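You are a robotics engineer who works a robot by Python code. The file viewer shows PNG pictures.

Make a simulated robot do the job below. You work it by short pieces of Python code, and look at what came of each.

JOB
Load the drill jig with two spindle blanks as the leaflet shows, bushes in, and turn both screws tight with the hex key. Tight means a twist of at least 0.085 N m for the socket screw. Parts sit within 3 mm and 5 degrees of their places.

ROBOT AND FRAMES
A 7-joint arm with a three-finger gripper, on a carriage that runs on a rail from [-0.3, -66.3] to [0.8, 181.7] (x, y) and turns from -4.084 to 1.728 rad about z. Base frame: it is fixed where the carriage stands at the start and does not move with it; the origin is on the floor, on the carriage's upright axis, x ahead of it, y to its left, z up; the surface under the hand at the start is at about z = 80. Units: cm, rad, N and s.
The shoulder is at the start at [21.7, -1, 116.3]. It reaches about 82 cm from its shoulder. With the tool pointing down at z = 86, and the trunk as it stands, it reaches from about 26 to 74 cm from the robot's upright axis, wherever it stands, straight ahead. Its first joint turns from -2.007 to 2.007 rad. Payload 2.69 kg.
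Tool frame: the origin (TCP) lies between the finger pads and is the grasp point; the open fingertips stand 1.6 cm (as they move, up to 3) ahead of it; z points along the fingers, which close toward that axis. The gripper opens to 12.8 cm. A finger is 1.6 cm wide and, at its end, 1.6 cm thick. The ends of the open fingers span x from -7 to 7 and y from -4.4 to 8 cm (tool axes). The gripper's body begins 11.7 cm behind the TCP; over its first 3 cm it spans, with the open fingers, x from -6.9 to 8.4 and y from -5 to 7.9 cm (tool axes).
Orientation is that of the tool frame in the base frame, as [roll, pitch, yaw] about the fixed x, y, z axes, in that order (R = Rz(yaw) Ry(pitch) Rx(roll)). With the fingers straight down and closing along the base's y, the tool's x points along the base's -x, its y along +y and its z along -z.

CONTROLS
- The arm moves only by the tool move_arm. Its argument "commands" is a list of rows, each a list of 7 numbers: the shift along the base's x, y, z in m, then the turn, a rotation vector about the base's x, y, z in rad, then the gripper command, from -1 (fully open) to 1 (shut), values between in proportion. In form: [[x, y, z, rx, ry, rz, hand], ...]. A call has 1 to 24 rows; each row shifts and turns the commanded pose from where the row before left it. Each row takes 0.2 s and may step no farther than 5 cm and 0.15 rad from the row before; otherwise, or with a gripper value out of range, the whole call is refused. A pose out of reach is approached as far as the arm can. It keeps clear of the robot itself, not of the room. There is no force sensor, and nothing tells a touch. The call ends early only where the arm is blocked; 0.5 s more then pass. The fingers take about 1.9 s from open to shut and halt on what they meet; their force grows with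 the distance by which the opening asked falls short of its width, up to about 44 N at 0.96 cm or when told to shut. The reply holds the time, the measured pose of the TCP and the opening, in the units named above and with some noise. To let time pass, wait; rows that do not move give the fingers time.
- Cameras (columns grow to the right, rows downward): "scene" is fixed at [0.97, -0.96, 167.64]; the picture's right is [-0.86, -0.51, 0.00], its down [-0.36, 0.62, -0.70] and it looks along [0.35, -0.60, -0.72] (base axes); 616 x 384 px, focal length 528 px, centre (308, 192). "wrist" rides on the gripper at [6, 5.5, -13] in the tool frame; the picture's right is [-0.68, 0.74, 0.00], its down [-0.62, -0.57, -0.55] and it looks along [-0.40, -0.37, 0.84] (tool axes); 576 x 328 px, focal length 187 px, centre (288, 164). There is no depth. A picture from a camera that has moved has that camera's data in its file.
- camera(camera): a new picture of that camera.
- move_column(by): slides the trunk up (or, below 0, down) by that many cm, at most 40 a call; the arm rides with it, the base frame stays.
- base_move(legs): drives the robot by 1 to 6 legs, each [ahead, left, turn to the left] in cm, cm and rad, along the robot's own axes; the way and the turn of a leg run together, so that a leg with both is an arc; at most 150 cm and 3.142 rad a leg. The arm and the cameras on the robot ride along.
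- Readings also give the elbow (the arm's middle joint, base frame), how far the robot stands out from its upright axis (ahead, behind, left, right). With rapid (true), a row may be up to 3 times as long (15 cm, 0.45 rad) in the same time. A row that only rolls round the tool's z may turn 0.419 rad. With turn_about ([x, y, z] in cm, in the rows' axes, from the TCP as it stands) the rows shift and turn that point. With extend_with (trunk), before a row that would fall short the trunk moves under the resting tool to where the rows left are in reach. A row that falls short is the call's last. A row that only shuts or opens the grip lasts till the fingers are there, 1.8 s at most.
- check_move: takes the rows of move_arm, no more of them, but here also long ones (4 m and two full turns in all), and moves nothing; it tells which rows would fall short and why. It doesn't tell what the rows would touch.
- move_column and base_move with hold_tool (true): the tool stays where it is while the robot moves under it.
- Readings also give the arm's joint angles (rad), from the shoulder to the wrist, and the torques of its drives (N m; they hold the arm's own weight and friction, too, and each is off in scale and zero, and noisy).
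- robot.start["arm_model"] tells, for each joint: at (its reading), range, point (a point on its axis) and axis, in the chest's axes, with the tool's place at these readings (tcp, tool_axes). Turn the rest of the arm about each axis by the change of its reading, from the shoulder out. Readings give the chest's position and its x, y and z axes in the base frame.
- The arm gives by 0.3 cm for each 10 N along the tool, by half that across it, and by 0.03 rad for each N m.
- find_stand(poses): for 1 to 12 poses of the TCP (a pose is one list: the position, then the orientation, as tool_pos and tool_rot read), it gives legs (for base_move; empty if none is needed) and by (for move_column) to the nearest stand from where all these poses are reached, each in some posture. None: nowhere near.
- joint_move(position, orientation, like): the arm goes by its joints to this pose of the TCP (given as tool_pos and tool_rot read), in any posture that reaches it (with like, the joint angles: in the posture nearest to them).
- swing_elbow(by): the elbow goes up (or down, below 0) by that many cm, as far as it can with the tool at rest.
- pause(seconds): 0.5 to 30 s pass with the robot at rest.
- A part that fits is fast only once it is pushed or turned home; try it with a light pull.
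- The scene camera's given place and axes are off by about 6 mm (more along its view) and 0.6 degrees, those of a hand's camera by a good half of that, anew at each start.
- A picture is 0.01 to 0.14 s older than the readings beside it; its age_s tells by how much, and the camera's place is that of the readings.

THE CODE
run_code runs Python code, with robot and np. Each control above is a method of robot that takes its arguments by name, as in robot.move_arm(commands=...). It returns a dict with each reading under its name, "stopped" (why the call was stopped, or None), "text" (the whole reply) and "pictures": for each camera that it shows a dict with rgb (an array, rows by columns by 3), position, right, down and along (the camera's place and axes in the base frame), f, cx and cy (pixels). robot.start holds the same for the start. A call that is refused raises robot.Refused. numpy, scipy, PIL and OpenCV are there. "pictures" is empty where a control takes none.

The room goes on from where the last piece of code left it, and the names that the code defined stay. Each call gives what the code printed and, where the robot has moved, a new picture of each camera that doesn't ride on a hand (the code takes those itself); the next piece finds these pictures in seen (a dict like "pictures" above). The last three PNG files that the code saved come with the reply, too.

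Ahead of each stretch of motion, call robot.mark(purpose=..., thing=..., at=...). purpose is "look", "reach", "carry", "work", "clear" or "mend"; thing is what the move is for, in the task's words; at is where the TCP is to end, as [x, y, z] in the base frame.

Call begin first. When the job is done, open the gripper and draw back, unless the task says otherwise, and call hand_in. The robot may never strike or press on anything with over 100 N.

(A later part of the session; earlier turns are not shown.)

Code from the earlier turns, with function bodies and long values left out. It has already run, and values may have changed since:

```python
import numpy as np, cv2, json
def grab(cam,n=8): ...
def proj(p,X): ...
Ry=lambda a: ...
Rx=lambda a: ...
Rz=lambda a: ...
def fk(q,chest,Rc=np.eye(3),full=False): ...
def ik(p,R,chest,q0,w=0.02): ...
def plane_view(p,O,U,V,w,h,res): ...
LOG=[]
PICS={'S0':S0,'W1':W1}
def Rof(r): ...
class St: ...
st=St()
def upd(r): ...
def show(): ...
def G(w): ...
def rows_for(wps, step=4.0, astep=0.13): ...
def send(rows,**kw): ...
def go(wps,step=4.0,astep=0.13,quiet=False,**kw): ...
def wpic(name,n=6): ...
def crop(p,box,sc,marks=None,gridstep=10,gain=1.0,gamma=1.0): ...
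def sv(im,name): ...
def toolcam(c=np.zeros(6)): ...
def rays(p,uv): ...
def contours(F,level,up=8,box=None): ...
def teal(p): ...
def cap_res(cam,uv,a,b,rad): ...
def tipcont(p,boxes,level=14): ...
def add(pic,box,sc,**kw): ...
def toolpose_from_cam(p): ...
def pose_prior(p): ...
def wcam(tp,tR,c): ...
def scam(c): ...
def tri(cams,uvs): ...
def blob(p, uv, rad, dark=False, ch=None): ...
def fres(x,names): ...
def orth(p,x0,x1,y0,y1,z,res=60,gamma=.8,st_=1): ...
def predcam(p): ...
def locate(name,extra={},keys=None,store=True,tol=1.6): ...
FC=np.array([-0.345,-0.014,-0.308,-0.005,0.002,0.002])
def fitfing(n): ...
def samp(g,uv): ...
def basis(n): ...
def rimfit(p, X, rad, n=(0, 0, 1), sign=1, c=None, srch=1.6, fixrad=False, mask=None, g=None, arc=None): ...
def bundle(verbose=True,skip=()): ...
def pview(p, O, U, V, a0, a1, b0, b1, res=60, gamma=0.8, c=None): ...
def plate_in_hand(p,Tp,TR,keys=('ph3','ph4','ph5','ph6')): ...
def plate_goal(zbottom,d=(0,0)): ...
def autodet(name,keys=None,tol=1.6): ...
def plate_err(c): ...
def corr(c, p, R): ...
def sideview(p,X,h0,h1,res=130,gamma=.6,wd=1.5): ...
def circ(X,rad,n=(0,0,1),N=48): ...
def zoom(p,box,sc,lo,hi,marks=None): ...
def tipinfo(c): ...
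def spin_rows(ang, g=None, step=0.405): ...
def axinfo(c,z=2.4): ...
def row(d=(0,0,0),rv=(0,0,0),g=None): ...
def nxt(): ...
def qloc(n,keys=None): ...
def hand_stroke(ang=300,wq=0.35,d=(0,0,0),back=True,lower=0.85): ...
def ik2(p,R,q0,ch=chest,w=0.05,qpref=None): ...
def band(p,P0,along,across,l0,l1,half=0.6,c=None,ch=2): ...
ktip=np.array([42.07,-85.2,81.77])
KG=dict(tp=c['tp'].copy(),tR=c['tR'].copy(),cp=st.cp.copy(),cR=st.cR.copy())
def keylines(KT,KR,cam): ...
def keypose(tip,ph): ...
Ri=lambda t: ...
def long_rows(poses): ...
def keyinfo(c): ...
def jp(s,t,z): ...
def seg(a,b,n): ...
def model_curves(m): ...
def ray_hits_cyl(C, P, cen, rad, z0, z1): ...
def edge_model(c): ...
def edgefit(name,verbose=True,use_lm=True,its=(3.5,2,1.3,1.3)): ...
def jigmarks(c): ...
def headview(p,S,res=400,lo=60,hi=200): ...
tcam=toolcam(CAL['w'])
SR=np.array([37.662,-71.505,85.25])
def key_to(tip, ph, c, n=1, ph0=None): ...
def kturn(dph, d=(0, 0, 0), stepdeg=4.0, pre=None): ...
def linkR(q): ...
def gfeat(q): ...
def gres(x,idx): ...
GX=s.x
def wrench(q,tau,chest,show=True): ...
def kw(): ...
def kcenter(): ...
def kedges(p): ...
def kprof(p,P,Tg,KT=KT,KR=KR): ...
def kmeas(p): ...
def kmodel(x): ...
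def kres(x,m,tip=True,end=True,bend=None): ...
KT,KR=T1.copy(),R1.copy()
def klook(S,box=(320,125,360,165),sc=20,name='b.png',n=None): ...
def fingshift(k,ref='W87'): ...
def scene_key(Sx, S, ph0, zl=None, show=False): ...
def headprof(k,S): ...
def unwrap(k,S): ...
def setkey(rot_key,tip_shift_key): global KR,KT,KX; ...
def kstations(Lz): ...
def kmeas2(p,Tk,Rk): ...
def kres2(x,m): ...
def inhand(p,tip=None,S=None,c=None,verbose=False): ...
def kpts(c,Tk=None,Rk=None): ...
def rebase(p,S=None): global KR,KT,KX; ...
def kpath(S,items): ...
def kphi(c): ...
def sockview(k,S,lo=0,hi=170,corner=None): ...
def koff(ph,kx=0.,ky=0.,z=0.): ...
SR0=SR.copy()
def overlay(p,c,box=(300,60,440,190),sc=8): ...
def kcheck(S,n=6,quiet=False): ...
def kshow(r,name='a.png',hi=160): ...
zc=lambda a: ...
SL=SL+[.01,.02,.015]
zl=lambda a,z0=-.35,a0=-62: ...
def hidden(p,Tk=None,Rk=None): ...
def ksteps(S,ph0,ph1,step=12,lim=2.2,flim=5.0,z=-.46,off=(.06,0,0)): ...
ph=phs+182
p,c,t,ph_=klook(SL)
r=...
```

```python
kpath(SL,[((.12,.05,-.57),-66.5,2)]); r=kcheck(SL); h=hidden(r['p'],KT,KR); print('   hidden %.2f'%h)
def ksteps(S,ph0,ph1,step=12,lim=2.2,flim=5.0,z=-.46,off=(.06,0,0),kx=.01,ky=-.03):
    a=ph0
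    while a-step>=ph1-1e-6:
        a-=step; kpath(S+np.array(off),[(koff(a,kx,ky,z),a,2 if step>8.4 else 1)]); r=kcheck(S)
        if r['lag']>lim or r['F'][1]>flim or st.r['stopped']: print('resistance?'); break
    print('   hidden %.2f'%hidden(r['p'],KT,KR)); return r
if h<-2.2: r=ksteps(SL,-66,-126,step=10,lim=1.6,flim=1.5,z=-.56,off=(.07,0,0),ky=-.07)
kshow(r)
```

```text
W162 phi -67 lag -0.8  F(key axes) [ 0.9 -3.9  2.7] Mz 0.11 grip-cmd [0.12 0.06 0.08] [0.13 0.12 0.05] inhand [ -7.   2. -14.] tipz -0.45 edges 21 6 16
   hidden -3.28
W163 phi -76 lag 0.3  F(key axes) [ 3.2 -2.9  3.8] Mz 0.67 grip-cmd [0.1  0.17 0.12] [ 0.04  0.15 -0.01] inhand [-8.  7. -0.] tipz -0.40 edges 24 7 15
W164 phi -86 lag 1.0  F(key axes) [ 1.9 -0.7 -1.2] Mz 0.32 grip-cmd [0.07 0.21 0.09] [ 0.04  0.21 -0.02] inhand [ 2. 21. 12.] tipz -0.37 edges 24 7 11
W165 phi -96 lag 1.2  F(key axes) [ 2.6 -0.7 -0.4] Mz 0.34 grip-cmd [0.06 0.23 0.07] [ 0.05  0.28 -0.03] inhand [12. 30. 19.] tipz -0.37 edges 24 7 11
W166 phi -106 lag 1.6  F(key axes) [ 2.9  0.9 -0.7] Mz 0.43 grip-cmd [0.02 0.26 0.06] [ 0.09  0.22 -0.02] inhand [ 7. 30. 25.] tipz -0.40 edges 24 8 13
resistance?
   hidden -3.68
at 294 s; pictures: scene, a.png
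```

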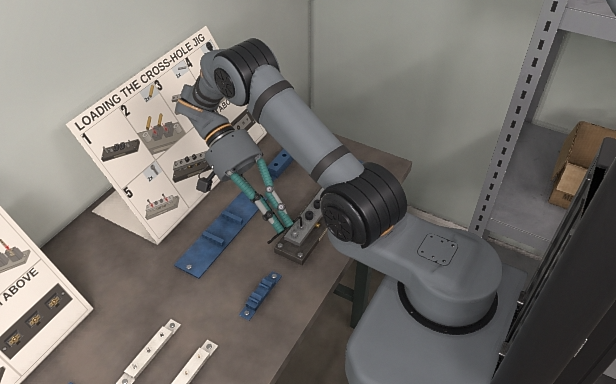

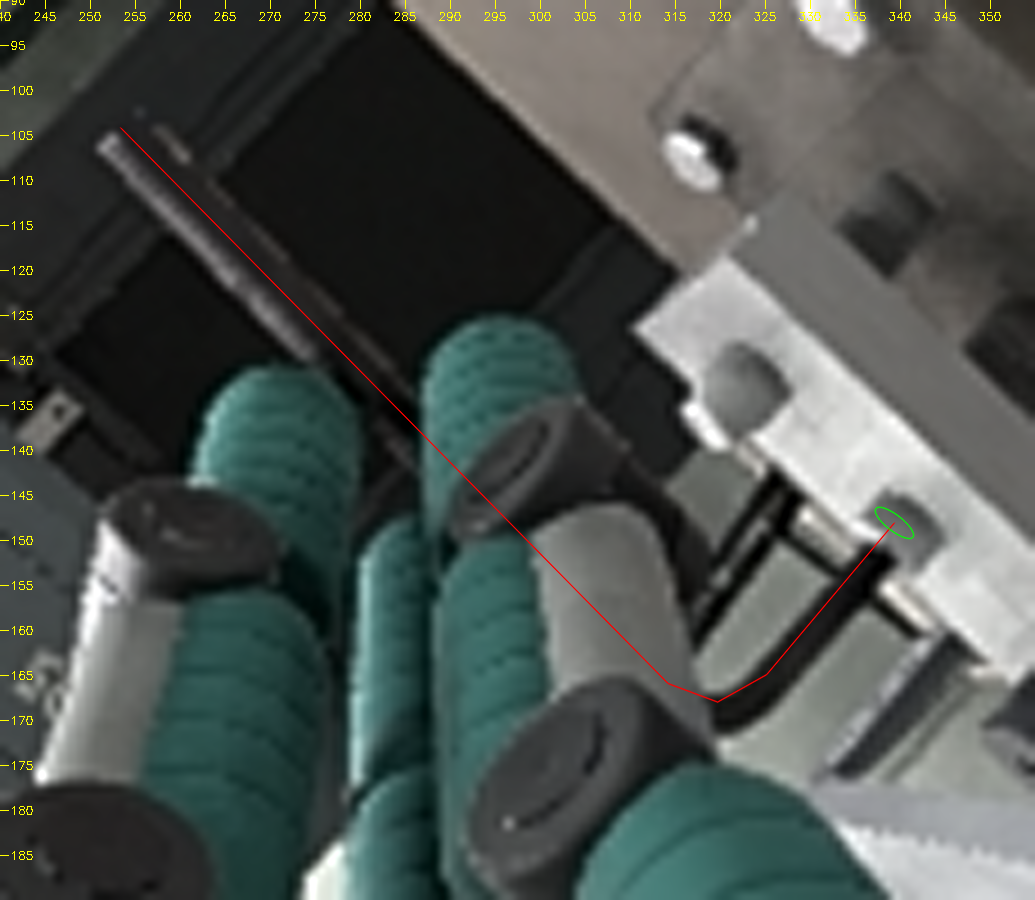

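```python
r=ksteps(SL,-106,-126,step=10,lim=3.2,flim=5,z=-.56,off=(.07,0,0),ky=-.07)
kshow(r)
def wrench6(l,mp=.25):
    q=np.array(l['joint angles']);tau=np.array(l['joint torques']);e=(tau-GX[28:35])/(1+GX[21:28])-gfeat(q)@GX[:21]
    p,R,pts,axs=fk(q,np.array(l['chest position']),full=True); t=p+R@KT; Rk=R@KR
    J=np.array([np.r_[np.cross(a,(t-pt)/100),a] for a,pt in zip(axs,pts)]); sg_=np.array([.5,.45,.45,.6,.09,.09,.08])
    A=np.vstack([-J/sg_[:,None],np.diag(1/np.array([8,8,8,mp,mp,1]))]); w=np.linalg.lstsq(A,np.r_[e/sg_,np.zeros(6)],rcond=None)[0]; sd=np.sqrt(np.diag(np.linalg.inv(A.T@A)))
    return np.degrees(np.arctan2(-Rk[1,0],-Rk[0,0])),Rk.T@w[:3],Rk.T@w[3:],sd[5],e
for l in LOG[103:]:
    if l['grip_width']<1.3:
        a,F,M,sd,e=wrench6(l); print(l['time_s'],'L' if l['tool_pos'][1]+(Rof(l)@KT)[1]>-66 else 'R',round((a-45)%360-315),np.round(F,1),np.round(M,2),round(sd,2),np.round(e,2))
```

```text
W167 phi -116 lag 1.8  F(key axes) [3.  0.6 0.5] Mz 0.43 grip-cmd [0.   0.3  0.06] [-0.01  0.21 -0.03] inhand [-2.  1. 29.] tipz -0.58 edges 13 4 15
W168 phi -126 lag 1.7  F(key axes) [ 3.1  2.5 -0.3] Mz 0.80 grip-cmd [-0.    0.29  0.05] [-0.04  0.29  0.02] inhand [-4.  3. 26.] tipz -0.53 edges 2 4 14
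   hidden -3.80
201.6 R -17 [-0.8 -0.3 -0.4] [ 0.04 -0.03 -0.15] 0.28 [-0.13  0.34 -0.07  0.76  0.06  0.1  -0.05]
202.6 R -18 [-0.8  1.2  1.6] [ 0.04 -0.01 -0.12] 0.28 [-0.46 -0.31 -0.06 -0.08  0.03 -0.61 -0.18]
205.0 R -72 [ 0.3 -2.3  0. ] [ 0.06 -0.21 -0.22] 0.22 [ 0.61 -0.1  -0.01  1.74 -0.38  0.04  0.17]
206.7 R -113 [ 1.9 -2.6  0.6] [ 0.03 -0.05 -0.18] 0.17 [ 0.33  0.65  0.53  1.18 -0.71 -0.34  0.06]
209.4 R -198 [1.7 0.1 0.1] [ 0.03 -0.17 -0.29] 0.23 [ 0.31 -0.79  0.26  0.43 -0.87 -0.26  0.07]
211.6 R -266 [-0.5  2.8 -0.8] [-0.    0.01 -0.05] 0.29 [ 1.29  0.31 -0.57 -0.05 -0.03 -0.3  -0.1 ]
216.9 R -84 [ 0.1 -1.1 -0.4] [ 0.01  0.06 -0.06] 0.2 [ 0.28  0.19  0.11  0.43 -0.1   0.11 -0.04]
219.0 R -24 [ 0.1 -0.8 -0. ] [ 0.12  0.03 -0.  ] 0.27 [ 0.38  0.37 -0.38  0.51 -0.01  0.02 -0.02]
221.4 R -57 [-0.9 -3.   2.5] [-0.02 -0.23 -0.36] 0.24 [ 0.42 -0.11  0.93  1.79  0.   -0.1   0.  ]
223.5 R -120 [ 1.1 -2.2  1.4] [ 0.02 -0.19 -0.46] 0.16 [-0.51  0.03  0.7   0.93 -0.74 -0.54 -0.01]
224.2 R -132 [ 2.7 -0.5 -0.2] [ 0.04 -0.06 -0.07] 0.16 [ 0.6   0.76 -0.    0.52 -0.94 -0.48  0.13]
224.9 R -144 [ 2.6 -0.9 -0.4] [-0.06 -0.08 -0.11] 0.17 [ 1.55 -0.7   0.51  0.34 -0.88 -0.23  0.15]
225.5 R -156 [ 2.6 -0.4 -0.8] [ 0.01 -0.11 -0.04] 0.18 [ 1.42 -0.54  0.04  0.91 -0.86 -0.17  0.22]
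226.4 R -168 [ 3.2  1.2 -1.3] [-0.1   0.1   0.25] 0.19 [ 2.12  0.43  0.    0.33 -0.76 -0.07  0.16]
227.2 R -180 [ 2.5  2.3 -1.6] [-0.12  0.    0.02] 0.21 [ 2.02  0.07 -0.18 -0.2  -0.83 -0.15  0.09]
227.9 R -190 [ 2.9  1.7 -0.6] [-0.02 -0.01  0.07] 0.22 [ 1.44  0.37 -0.1   0.36 -0.93 -0.32  0.11]
228.6 R -200 [ 1.4  1.6 -1.4] [ 0.07 -0.13 -0.12] 0.24 [ 0.8  -0.14 -0.51  0.14 -0.65 -0.13  0.13]
229.3 R -210 [ 2.6  0.4 -0.5] [-0.06 -0.09  0.13] 0.25 [ 0.9  -0.23  0.48  0.71 -0.68  0.05  0.24]
230.0 R -220 [2.4 0.7 0.5] [-0.02 -0.16 -0.12] 0.26 [ 0.6  -0.6   0.56  0.42 -0.94 -0.31  0.14]
230.6 R -230 [ 2.6  2.6 -0.4] [-0.18 -0.12  0.2 ] 0.26 [ 1.85  0.06  0.66  0.2  -0.73 -0.18  0.24]
231.3 R -238 [1.5 2.5 0.5] [-0.17  0.03  0.34] 0.27 [ 1.53  0.77  0.44  0.09 -0.27 -0.33  0.09]
232.0 R -246 [ 0.9  5.1 -1.6] [-0.08  0.04  0.18] 0.27 [ 2.18  1.06 -0.67 -0.13 -0.32 -0.42  0.01]
232.6 R -252 [ 1.   2.9 -1.1] [ 0.04 -0.23  0.04] 0.28 [ 1.53 -0.28 -0.2   0.01 -0.38 -0.26  0.24]
233.1 R -260 [ 1.   2.1 -1.1] [-0.04 -0.18  0.05] 0.28 [ 1.16 -0.24  0.17  0.13 -0.3  -0.08  0.22]
233.8 R -268 [ 0.5  6.  -3.1] [-0.06  0.06  0.43] 0.28 [ 2.    1.63 -0.82  0.18  0.11 -0.13  0.13]
234.4 R -275 [ 0.5  5.8 -2.2] [-0.08 -0.23  0.21] 0.28 [ 2.28  0.69 -0.01 -0.21 -0.08 -0.32  0.28]
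235.0 R -281 [-1.6  3.6 -2.8] [-0.04 -0.04  0.17] 0.29 [ 1.98  0.94 -0.78 -0.31  0.44  0.32  0.08]
240.2 L -102 [ 1.3 -1.3  0.1] [0.   0.2  0.23] 0.17 [ 0.75  0.79  0.28  0.32 -0.08  0.1  -0.02]
242.6 L -33 [-0.9 -1.2  0.7] [ 0.02 -0.28 -0.3 ] 0.25 [-0.35 -0.04  0.01  1.63 -0.05 -0.01  0.11]
245.1 L -65 [-1.9 -1.5 -0.1] [ 0.02 -0.19 -0.3 ] 0.21 [-0.62 -0.34  0.19  1.51  0.22  0.32  0.02]
247.5 L -129 [ 0.3 -1.9  0.8] [ 0.07 -0.07 -0.08] 0.17 [-0.47 -0.01  0.33  1.01 -0.13 -0.    0.05]
251.0 L -250 [ 1.2  1.9 -2.6] [0.08 0.08 0.06] 0.28 [ 0.2   0.14 -0.7   1.03 -0.3   0.08  0.04]
256.3 L -67 [ 0.  -0.9  0.2] [ 0.05  0.05 -0.06] 0.21 [ 0.76 -0.52 -0.01  0.63 -0.01  0.01 -0.06]
259.6 L -7 [-1.1 -0.2  0.2] [ 0.05 -0.27 -0.29] 0.26 [ 0.09 -0.98 -0.28  1.01  0.01 -0.07  0.08]
261.6 L -28 [-1.7 -1.2  2.2] [ 0.   -0.18 -0.23] 0.25 [ 0.05 -0.5   0.49  0.97  0.37 -0.12 -0.05]
262.5 L -38 [-0.4 -2.2  2.1] [ 0.06  0.09 -0.03] 0.23 [ 0.52  0.52  0.55  0.87  0.24 -0.06 -0.15]
263.3 L -50 [-0.8 -1.7  0.4] [ 0.11 -0.12 -0.2 ] 0.22 [ 0.37 -0.42 -0.09  1.47  0.06  0.08  0.02]
264.0 L -61 [-0.6 -2.5  1.7] [ 0.04 -0.23 -0.24] 0.21 [ 0.48 -0.76  0.57  1.27 -0.01 -0.03  0.08]
264.7 L -71 [-0.  -3.   2.4] [-0.07 -0.1  -0.27] 0.19 [ 0.09 -0.09  1.27  0.79 -0.16 -0.12 -0.06]
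265.5 L -83 [-0.3 -2.1  0.9] [ 0.08 -0.14 -0.25] 0.18 [ 0.3  -0.81  0.27  1.22 -0.12 -0.05  0.02]
266.3 L -72 [ 1.  -1.4  0.6] [ 0.16 -0.02 -0.04] 0.19 [ 1.03 -0.34 -0.31  1.16 -0.28 -0.24  0.04]
267.1 L -67 [ 1.4 -2.3  0.7] [-0.07  0.08 -0.11] 0.2 [ 0.65  0.46  0.88  0.26 -0.48 -0.06 -0.07]
267.9 L -69 [ 0.3 -1.2 -0.5] [ 0.07  0.04 -0.04] 0.19 [ 0.35  0.13 -0.15  0.92 -0.1   0.13  0.  ]
268.6 L -82 [ 0.8 -1.   0.7] [ 0.07 -0.15 -0.2 ] 0.18 [ 0.61 -0.71  0.02  0.64 -0.45 -0.32  0.07]
269.5 L -94 [ 1.  -1.7 -0.3] [ 0.07 -0.02  0.07] 0.17 [ 1.17 -0.42  0.1   0.88 -0.24  0.12  0.14]
270.3 L -106 [ 0.  -2.2  1.6] [-0.04 -0.17 -0.21] 0.16 [-0.52 -0.21  0.98  0.47 -0.19 -0.04  0.05]
271.1 L -118 [ 2.  -2.1  1. ] [ 0.11 -0.15 -0.01] 0.16 [ 0.48 -0.04  0.37  1.41 -0.67 -0.24  0.22]
271.9 L -130 [ 1.2 -1.4 -0.5] [ 0.05 -0.17 -0.21] 0.17 [-0.13 -0.34  0.23  0.71 -0.56  0.06  0.15]
272.8 L -141 [ 2.5 -0.6 -0.4] [ 0.05  0.03 -0.  ] 0.19 [ 1.04 -0.31  0.04  1.02 -0.71 -0.11  0.08]
273.6 L -154 [ 3.  -0.2  0.3] [ 0.02 -0.09 -0.  ] 0.2 [ 1.   -0.34  0.49  0.53 -0.97 -0.28  0.17]
274.4 L -166 [ 3.7 -0.5 -0.1] [ 0.07 -0.08 -0.03] 0.22 [ 0.45 -0.13  0.42  1.16 -1.14 -0.2   0.2 ]
275.3 L -178 [ 3.1 -0.4  0.4] [0.13 0.06 0.12] 0.24 [-0.09  0.48  0.02  1.66 -0.77 -0.31  0.09]
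276.0 L -190 [ 3.2 -0.3 -0.2] [ 0.16 -0.11 -0.05] 0.25 [-0.02 -0.6   0.08  1.41 -0.95 -0.27  0.2 ]
276.7 L -202 [ 1.4  1.3 -2.1] [ 0.17 -0.15 -0.13] 0.26 [ 0.44 -0.77 -0.67  0.63 -0.53 -0.07  0.18]
277.4 L -212 [ 2.2  1.8 -2.1] [ 0.05 -0.01  0.16] 0.27 [ 1.11 -0.58 -0.19  1.11 -0.43 -0.06  0.19]
278.3 L -223 [ 1.   2.8 -2.1] [ 0.07 -0.03  0.15] 0.28 [ 1.16 -0.13 -0.54  0.42 -0.14 -0.1   0.15]
279.0 L -233 [ 1.9  3.8 -2.4] [ 0.11 -0.1   0.14] 0.28 [ 0.72  0.15 -0.67  0.08 -0.38 -0.35  0.23]
279.8 L -243 [ 1.   4.1 -2.4] [ 0.04 -0.14  0.09] 0.28 [ 1.53 -0.35 -0.55  0.15 -0.24 -0.26  0.2 ]
280.7 L -254 [ 0.2  4.9 -3.5] [ 0.11 -0.06  0.1 ] 0.29 [ 1.19  0.32 -1.2  -0.06 -0.08 -0.12  0.13]
286.0 L -71 [ 0.3 -1.6  0.5] [0.04 0.01 0.01] 0.2 [ 0.24  0.5   0.24  0.74 -0.04  0.07  0.02]
286.9 L -68 [-0.1 -1.2  0.3] [ 0.03 -0.09 -0.09] 0.21 [ 0.19 -0.04  0.12  0.82 -0.08  0.06  0.06]
287.6 L -68 [-0.4 -0.7  1.9] [-0.02 -0.01 -0.14] 0.22 [ 0.21 -0.46  0.57  0.12  0.1  -0.24 -0.13]
288.6 L -67 [ 0.1 -2.1  2.9] [ 0.05 -0.08 -0.13] 0.21 [ 0.1   0.42  0.65  0.96 -0.02 -0.37 -0.05]
289.4 L -64 [ 0.8 -3.   1.2] [ 0.1  -0.03  0.01] 0.22 [ 0.89  0.65  0.29  1.49 -0.18  0.02  0.09]
290.2 L -66 [ 1.3 -3.6  2.1] [0.07 0.15 0.22] 0.22 [1.59 0.99 0.76 1.14 0.   0.03 0.  ]
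291.0 L -75 [ 3. -3.  4.] [-0.02 -0.08  0.63] 0.2 [ 2.17  1.23  1.23  0.31 -0.23 -0.28  0.4 ]
292.0 L -86 [ 0.8 -1.  -0.3] [-0.02 -0.39  0.11] 0.19 [ 0.19  0.14  0.16  0.54 -0.41  0.17  0.5 ]
292.8 L -96 [ 2.2 -0.9 -0. ] [-0.02 -0.13  0.28] 0.17 [ 0.84  0.83  0.29  0.02 -0.57 -0.03  0.36]
293.7 L -105 [ 2.3  0.8 -0.5] [ 0.09 -0.24  0.34] 0.17 [ 0.48  1.11 -0.6   0.14 -0.64 -0.24  0.47]
294.5 L -115 [2.5 0.6 0.6] [ 0.05 -0.16  0.36] 0.16 [ 1.29  0.6  -0.13  0.05 -0.65 -0.38  0.38]
295.2 L -126 [ 2.9  2.5 -0.4] [ 0.08 -0.08  0.79] 0.17 [ 1.75  1.66 -0.82 -0.4  -0.5  -0.29  0.52]
at 295 s; pictures: scene, a.png
```

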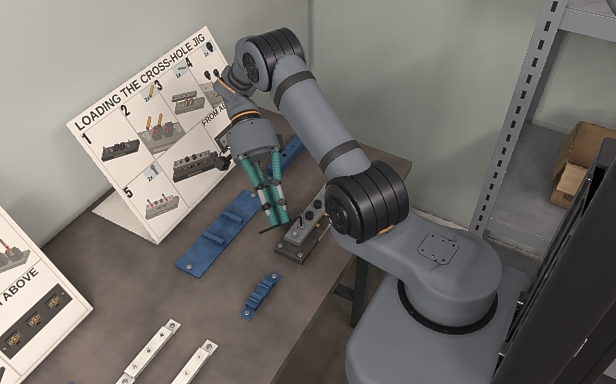

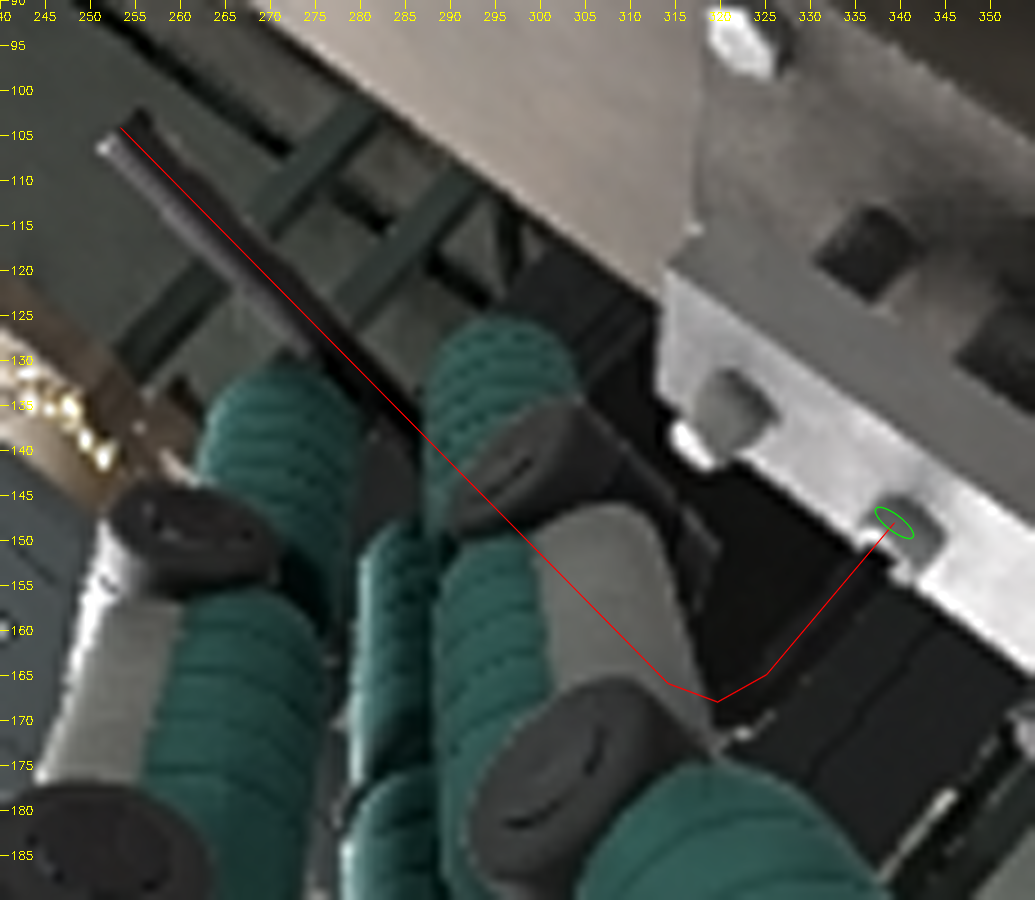

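```python
phL=r['ph']+r['lag']; print('L ends at',phL)
S168=grab('scene',10); scene_key(S168,SL+[0,0,-.25],-126)
kpath(SL+[.07,0,0],[(koff(-122.5,.02,-.07,-.5),-122.5,1)]); r=kcheck(SL); print(hidden(r['p'],KT,KR)); print(wrench6(LOG[-1]))
S169=grab('scene',10); scene_key(S169,SL+[0,0,-.25],-122.5)
sv(np.hstack([np.array(zoom(Sx,(250,195,320,250),8,0,170)) for Sx in(S168,S169)]),'b.png')
kshow(r,hi=90)
```

```text
L ends at -124.31866251285425
    scene: phi -125.55 far only -121.03 [[1.6, 0.64, 0.62], [7.95, 0.69, 0.68]]
W169 phi -123 lag 0.3  F(key axes) [ 3.3 -0.5 -1.7] Mz 0.16 grip-cmd [0.02 0.17 0.04] [ 0.01  0.17 -0.02] inhand [-3.  3. 12.] tipz -0.46 edges 6 3 15
-2.92
(np.float64(-122.61843640859098), array([ 3.806, -0.316, -2.034]), array([-0.011,  0.193,  0.265]), np.float64(0.16481994373884068), array([ 1.945,  0.738, -0.33 ,  0.866, -0.872,  0.002,  0.164]))
    scene: phi -121.46 far only -118.93 [[1.6, 0.38, 0.3], [7.95, 0.495, 0.69]]
at 296 s; pictures: scene, b.png, a.png
```

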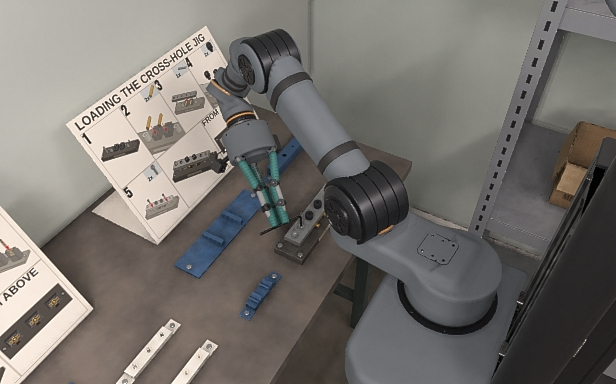

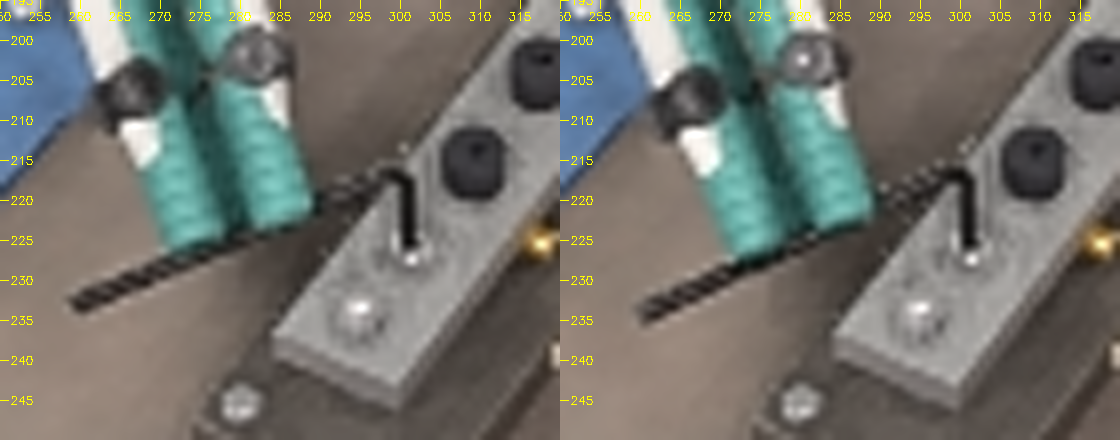

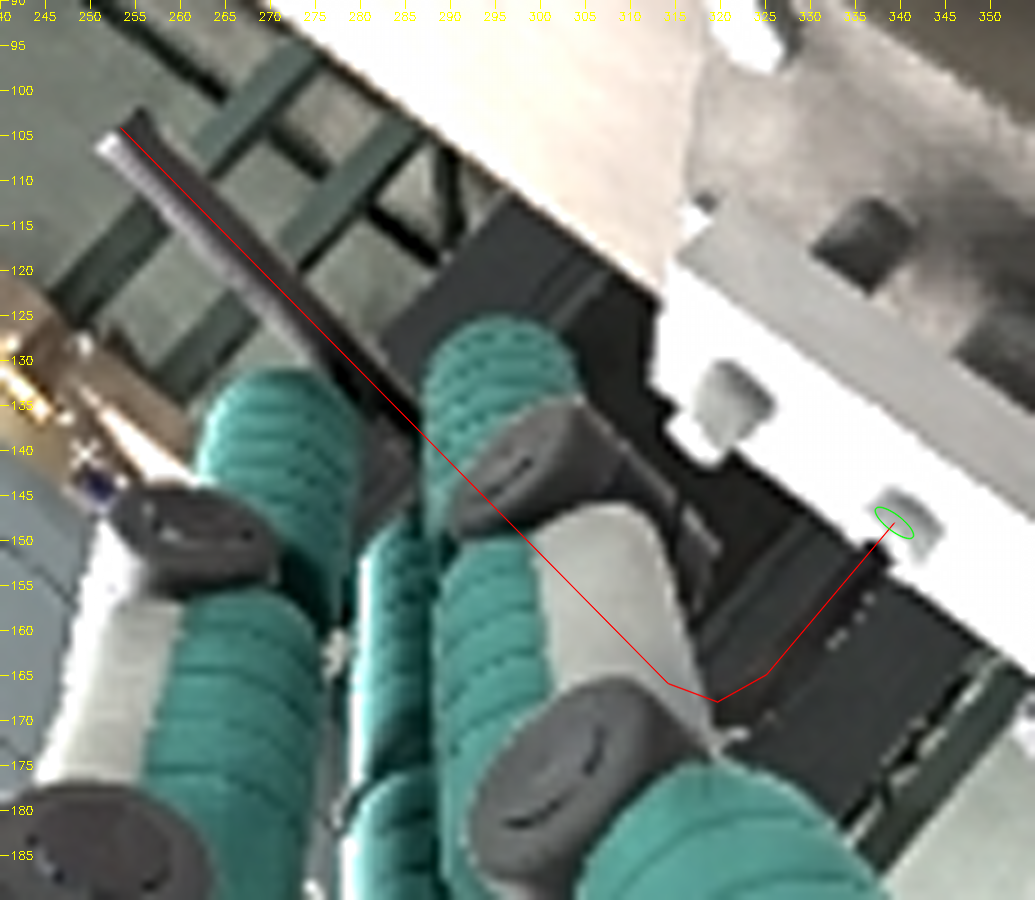

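```python
ks_=('W148','W149','W150','W151','W152','W153','W154','W155','W156')
ims=[]
for k in ks_:
    g=PICS[k]['rgbf'].mean(2);uv=proj(PICS[k]['cam'],SR+[0,0,-.07]).astype(int);pt=g[max(uv[1]-8,0):uv[1]+8,max(uv[0]-8,0):uv[0]+8]
    ims.append(sockview(k,SR+[0,0,-.07],0,np.percentile(pt,75) if pt.size else 150))
sv(np.vstack([np.hstack(ims[i:i+3]) for i in(0,3,6)]),'a.png')
```

```text
at 296 s; pictures: a.png
```

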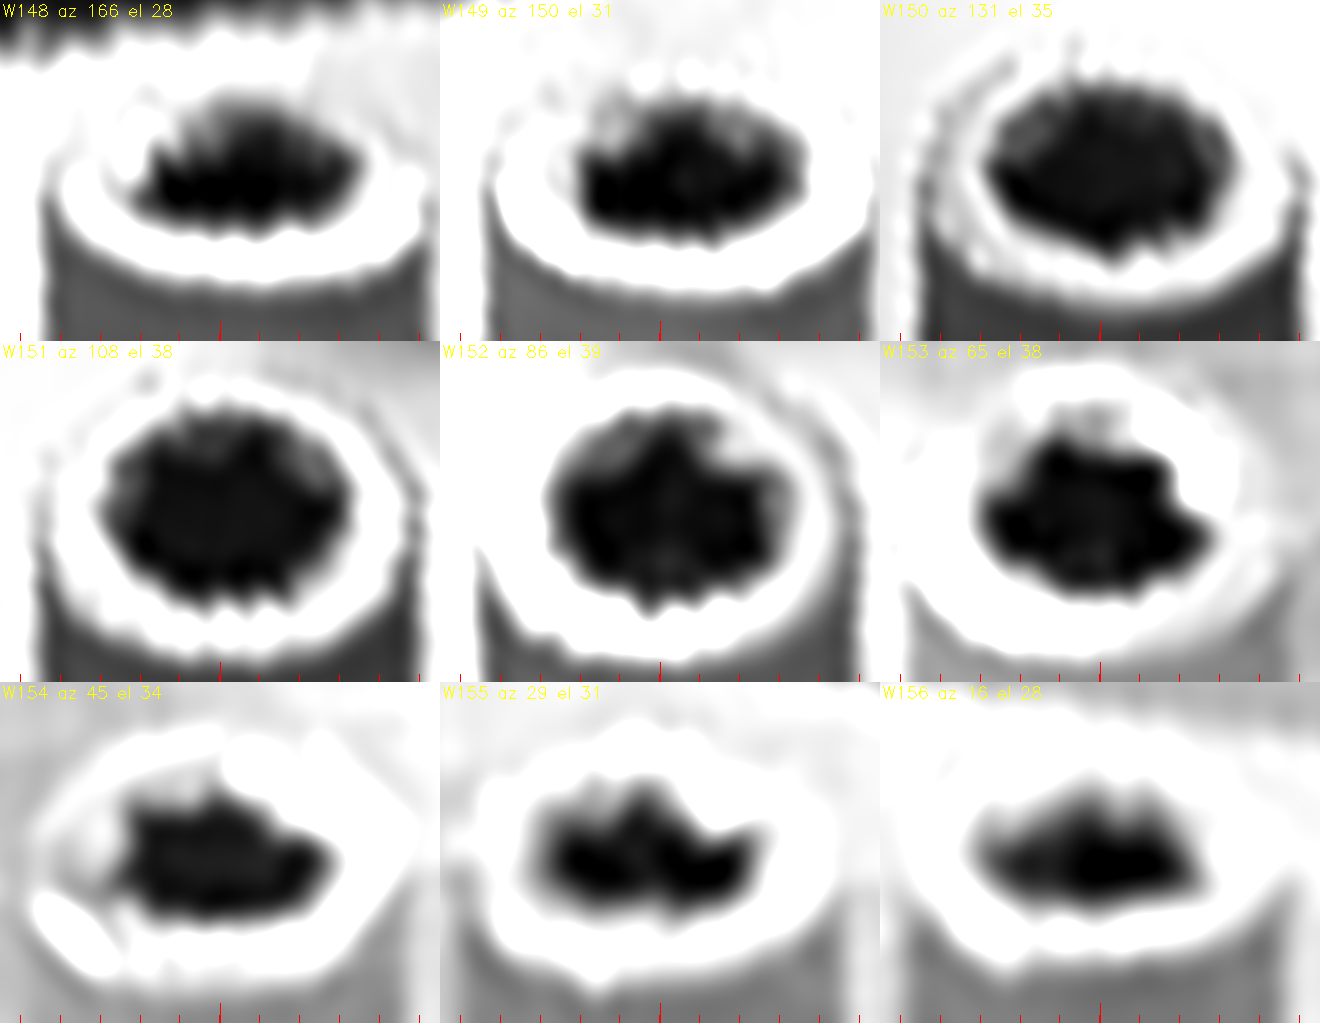

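```python
SR=SR0+[.01,.04,0]
t_=st.cp+st.cR@KT-SL; print(t_)
robot.mark(purpose='carry',thing='hex key, to the second screw',at=[float(v) for v in keypose(SR+[0,0,.2],-93)[0]])
D=SR-SL; o=np.array(koff(-122.5,.05,0,0))
kpath(SL,[(t_+o+[0,0,.3],-122.5,1),(t_+o+[0,0,1.0],-122.5,1),(D*.08+[.05,0,1.6],-119,1),(D*.92+[.05,0,1.6],-99,4),(D+[.07,0,1.0],-95,1),(D+[.09,0,.2],-93,2)])
p,c,t,ph_=klook(SR);kw()
sv(zoom(p,(240,90,355,190),9,0,160,keylines(KT,KR,tcam)),'a.png')
```

```text
[ 0.14  -0.021 -0.5  ]
W170 tip-S [-0.085 -0.153  0.415] (depth 0.146 lat 0.095) cmd-S [0.09 0.   0.2 ] read-S [-0.049 -0.132  0.318] 
    lean [-0.005  0.025] phi -92.02 rot-cmd [ -8.4 -10.3   0.5] inhand tip [-0.085 -0.079  0.107] rot [ 4. 17. 17.] w 1.21 q [ 0.197  0.122  1.054  1.344 -0.979  2.217  0.614]
    force on key [ 0.8  0.  -0.3] Mz -0.049 +- [0.72 0.32 0.62 0.11] res [-0.2   0.32 -0.18  0.76 -0.08  0.06  0.05]
at 298 s; pictures: scene, b.png, a.png
```

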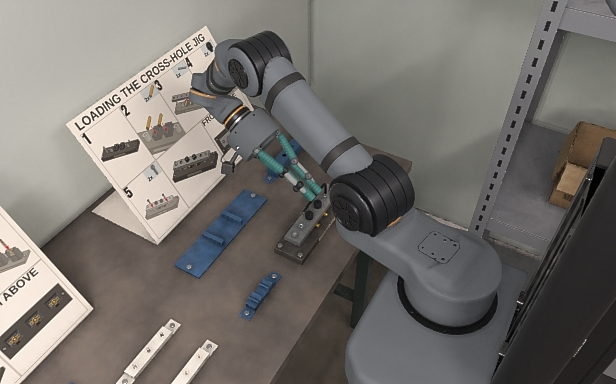

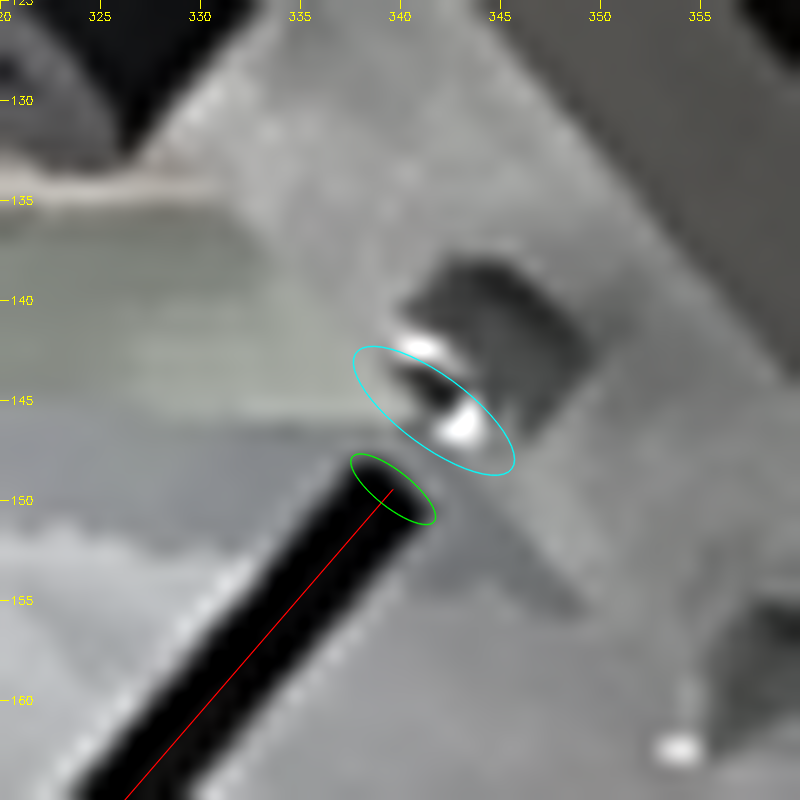

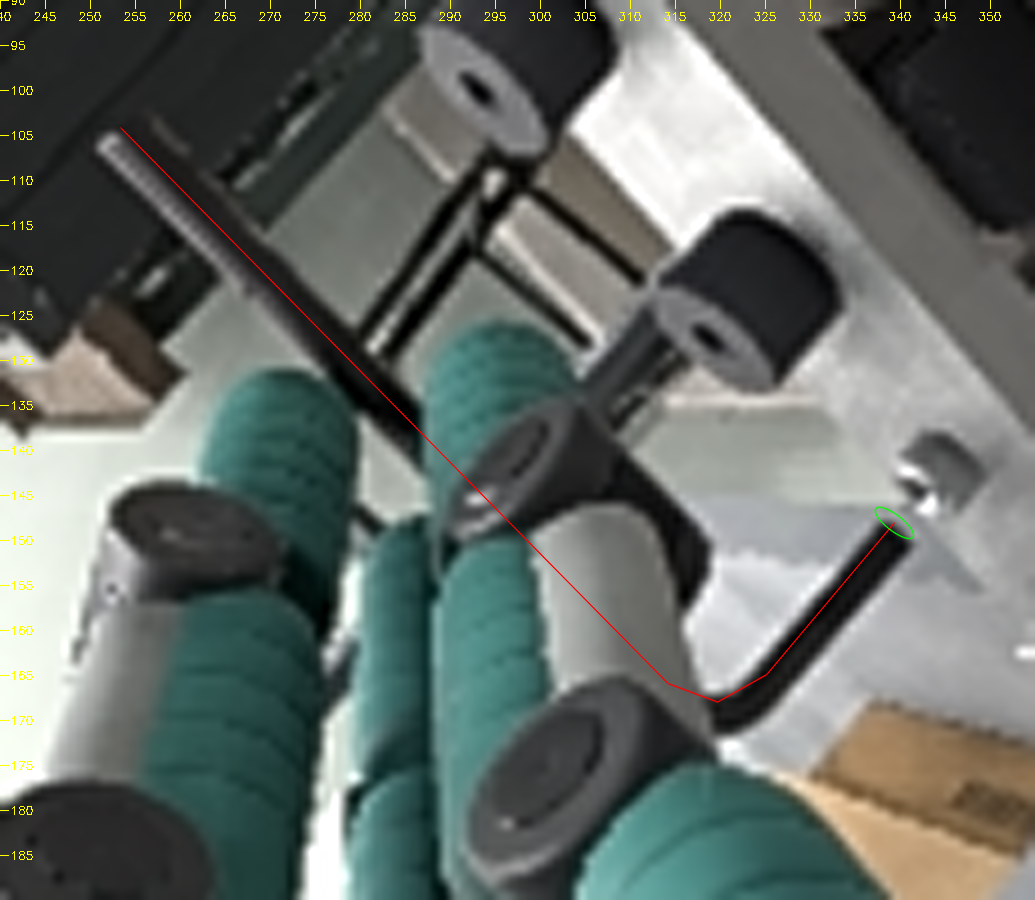

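```python
rebase(PICS['W170'])
robot.mark(purpose='work',thing='second screw, with the hex key',at=[float(v) for v in keypose(SR+[0,0,-.5],-150)[0]])
kpath(SR,[((.22,.09,0.0),-93,2)])
p,c,t,ph_=klook(SR);kw()
```

```text
rebased [-4.926  3.193  3.795] [-0.056  0.014 -0.046  0.041 -0.072  0.009  0.038 -0.018]
W171 tip-S [-0.023  0.065  0.108] (depth -0.009 lat -0.069) cmd-S [0.22 0.09 0.  ] read-S [0.075 0.124 0.02 ] 
    lean [0.    0.012] phi -92.89 rot-cmd [-8.7 -0.7  3.8] inhand tip [-0.011  0.014  0.013] rot [ 1.  3. -2.] w 1.21 q [ 0.204  0.122  1.068  1.325 -0.972  2.229  0.597]
    force on key [ 0.6 -0.2 -0.8] Mz -0.076 +- [0.72 0.32 0.62 0.11] res [-0.01 -0.49 -0.25  0.91 -0.06  0.11  0.09]
at 299 s; pictures: scene, b.png
```

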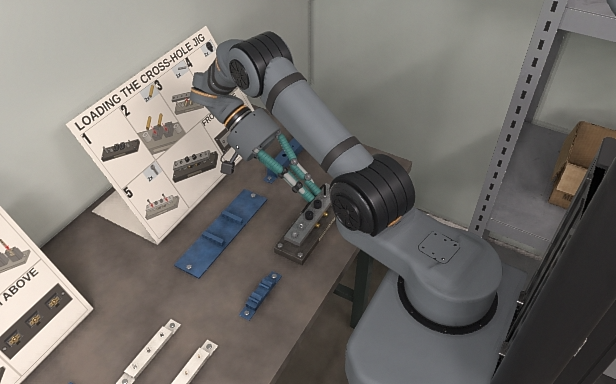

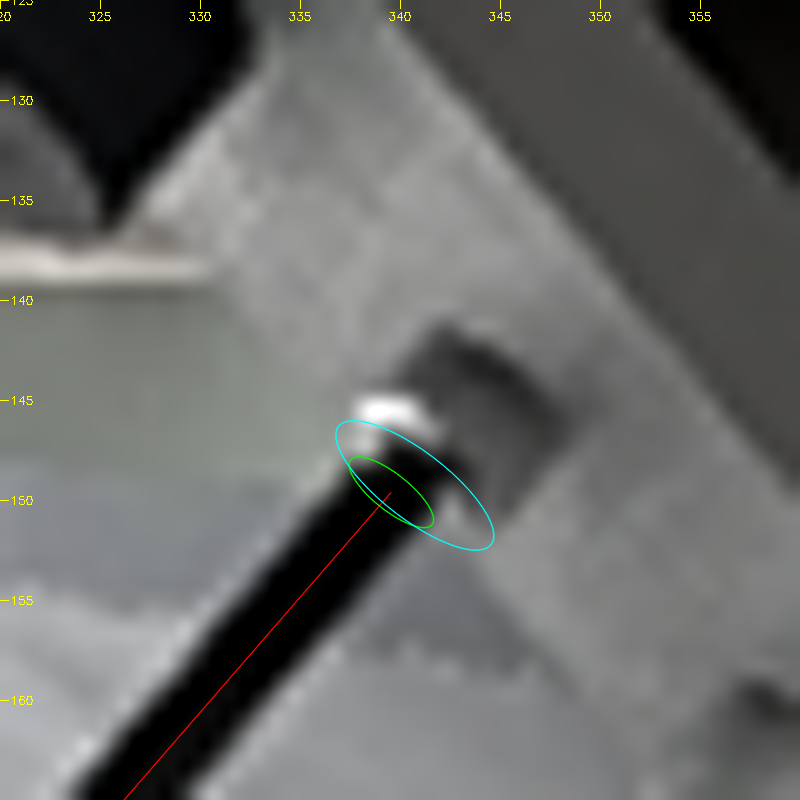

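```python
kpath(SR,[((.25,.02,-.14),-93,1),((.21,.03,-.42),-93.5,2)])
p,c,t,ph_=klook(SR);kw();print(hidden(p,KT,KR),hidden(p))
```

```text
W172 tip-S [ 0.021 -0.004 -0.246] (depth -0.017 lat 0.012) cmd-S [ 0.21  0.03 -0.42] read-S [ 0.051  0.044 -0.225] 
    lean [-0.006  0.013] phi -93.45 rot-cmd [-8.7 -7.3  3.2] inhand tip [-0.015  0.017  0.015] rot [ 2.  4. -2.] w 1.21 q [ 0.206  0.124  1.079  1.316 -0.967  2.225  0.602]
    force on key [ 1.1  0.1 -0.4] Mz -0.062 +- [0.72 0.32 0.62 0.11] res [ 0.09  0.22  0.19  0.35 -0.15  0.1   0.02]
-0.6000000000000001 -0.3200000000000003
at 300 s; pictures: scene, b.png
```

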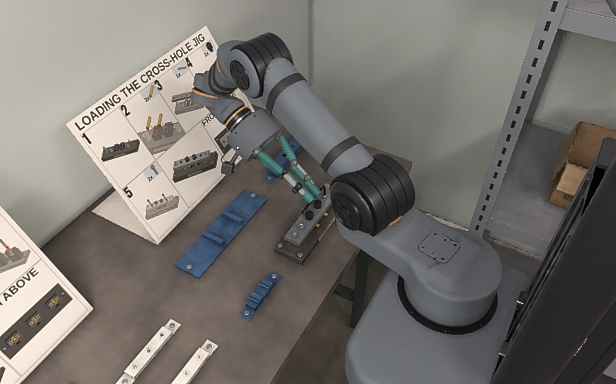

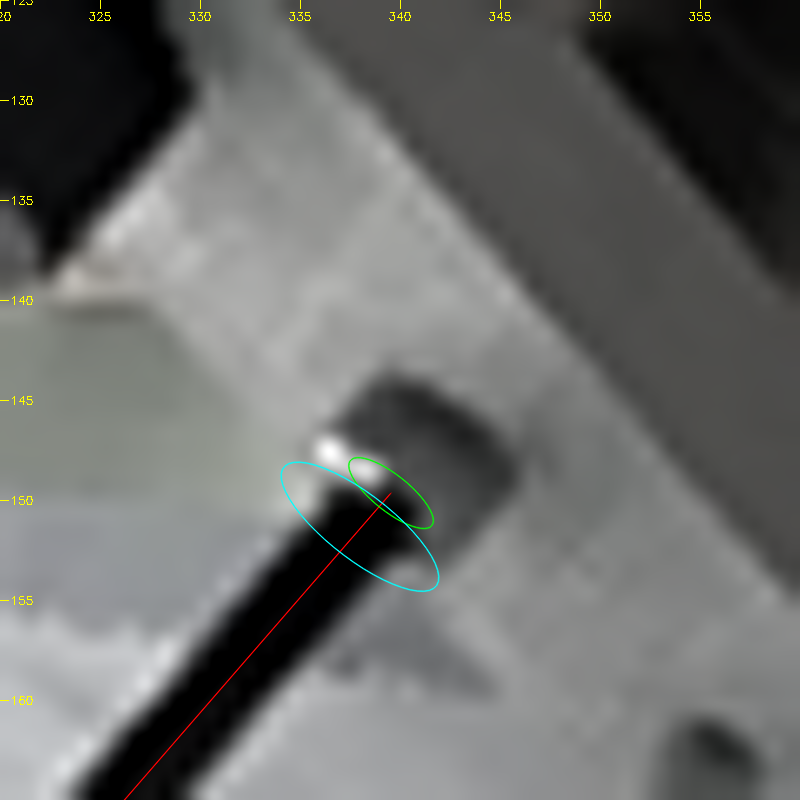

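```python
kpath(SR,[((.19,.03,-.63),-94.5,2)]); r=kcheck(SR); h=hidden(r['p'],KT,KR); print('   hidden %.2f'%h)
tz=(r['c']['tp']+r['c']['tR']@r['Tk']-SR)[2]
if tz<-.36: r=ksteps(SR,-95,-135,step=10,lim=2.6,flim=4,z=-.57,off=(.07,-.02,0),kx=.03,ky=-.05)
kshow(r,hi=110)
```

```text
W173 phi -95 lag -0.1  F(key axes) [-0.1 -2.6  0.3] Mz -0.17 grip-cmd [-0.01  0.18  0.14] [-0.04  0.11  0.06] inhand [ 3.  9. -2.] tipz -0.42 edges 24 7 9
   hidden -2.94
W174 phi -105 lag 1.5  F(key axes) [ 0.9  1.6 -1.2] Mz 0.32 grip-cmd [0.02 0.29 0.09] [ 0.01  0.22 -0.  ] inhand [ 6. 39. 19.] tipz -0.35 edges 16 6 10
W175 phi -115 lag 1.6  F(key axes) [ 2.1  0.1 -2. ] Mz 0.27 grip-cmd [-0.    0.32  0.07] [-0.07  0.26  0.02] inhand [10. 41. 26.] tipz -0.38 edges 24 7 13
W176 phi -125 lag 1.7  F(key axes) [ 2.9  1.3 -0.3] Mz 0.54 grip-cmd [-0.02  0.34  0.08] [ 0.01  0.31 -0.05] inhand [-17.  -0.  27.] tipz -0.55 edges 18 8 12
W177 phi -135 lag 2.3  F(key axes) [ 3.4  1.4 -0.2] Mz 0.57 grip-cmd [-0.06  0.37  0.04] [-0.06  0.26 -0.03] inhand [-9. 18. 39.] tipz -0.47 edges 4 4 12
   hidden -3.50
at 304 s; pictures: scene, a.png
```

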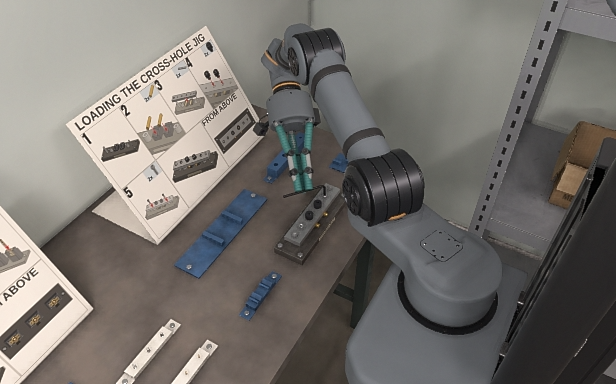

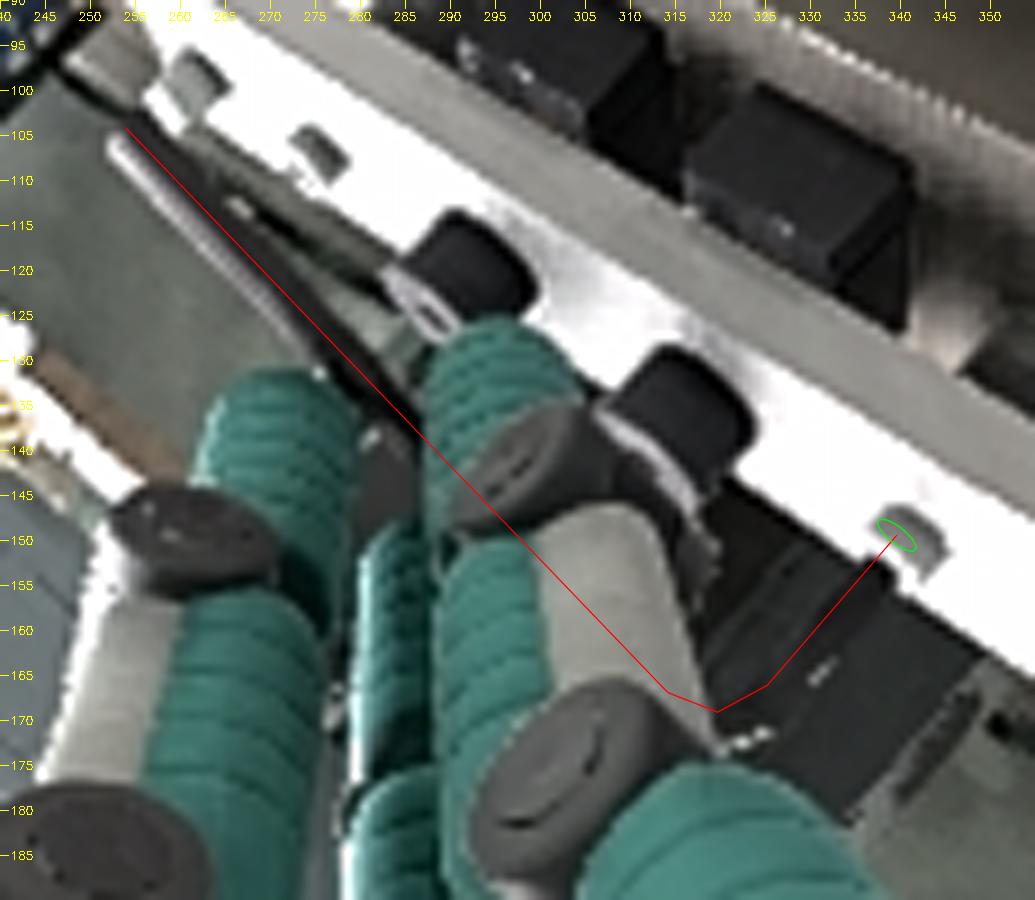

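```python
for l in LOG[-5:]:
    a,F,M,sd,e=wrench6(l); print(round(a),np.round(F,1),np.round(M,2),round(sd,2),np.round(e,2))
print({k:(np.round(v,3) if hasattr(v,'shape') else v) for k,v in KG.items()} if isinstance(KG,dict) and 'rgb' not in KG else list(KG.keys()))
print(PICS['W84']['q'],PICS['W84']['chest'], ktip, FC if 'FC' in globals() else None)
for k in('W81','W82','W84','W85'): print(k,PICS[k]['tp'],'cam' in PICS[k])
ims=[np.array(orth(PICS[k],31,44,-91,-83,81.78,res=55)) for k in('W81','W85')]
sv(np.hstack(ims),'a.png')
sv(zoom(PICS['W85'],(230,60,370,200),7,0,200),'b.png')
```

```text
-94 [-0.2 -2.6  0.3] [-0.02 -0.02 -0.18] 0.19 [ 0.37 -0.1   0.74  0.85 -0.1   0.17 -0.03]
-104 [ 0.3  1.4 -0.4] [ 0.01 -0.27  0.22] 0.18 [-0.87  0.96 -0.48 -0.37 -0.15  0.01  0.36]
-115 [ 1.3  0.  -1.2] [-0.06 -0.27  0.14] 0.17 [ 0.92 -0.23 -0.02 -0.31 -0.58  0.05  0.42]
-125 [ 2.6  1.4 -0. ] [ 0.05 -0.13  0.52] 0.16 [ 1.29  1.21 -0.48 -0.14 -0.58 -0.31  0.43]
-135 [2.6 1.5 0.2] [ 0.07 -0.27  0.49] 0.16 [ 1.14  1.28 -0.39 -0.29 -0.76 -0.4   0.54]
{'tp': array([ 37.255, -89.935,  83.84 ]), 'tR': array([[-1.   ,  0.007,  0.002],
       [ 0.007,  0.884,  0.468],
       [ 0.002,  0.468, -0.884]]), 'cp': array([ 37.25 , -89.916,  83.908]), 'cR': array([[-1.   ,  0.007,  0.   ],
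       [ 0.006,  0.884,  0.467],
       [ 0.003,  0.467, -0.884]])}
[ 0.66   0.475  0.977  1.314 -0.251  1.553 -1.689] [ -0.22 -52.02 108.16] [ 42.07 -85.2   81.77] [-0.345 -0.014 -0.308 -0.005  0.002  0.002]
W81 [ 37.16 -91.59  86.66] True
W82 [ 37.35 -90.25  84.03] True
W84 [ 37.25 -90.    83.83] True
W85 [ 37.23 -90.17  85.34] True
at 304 s; pictures: a.png, b.png
```

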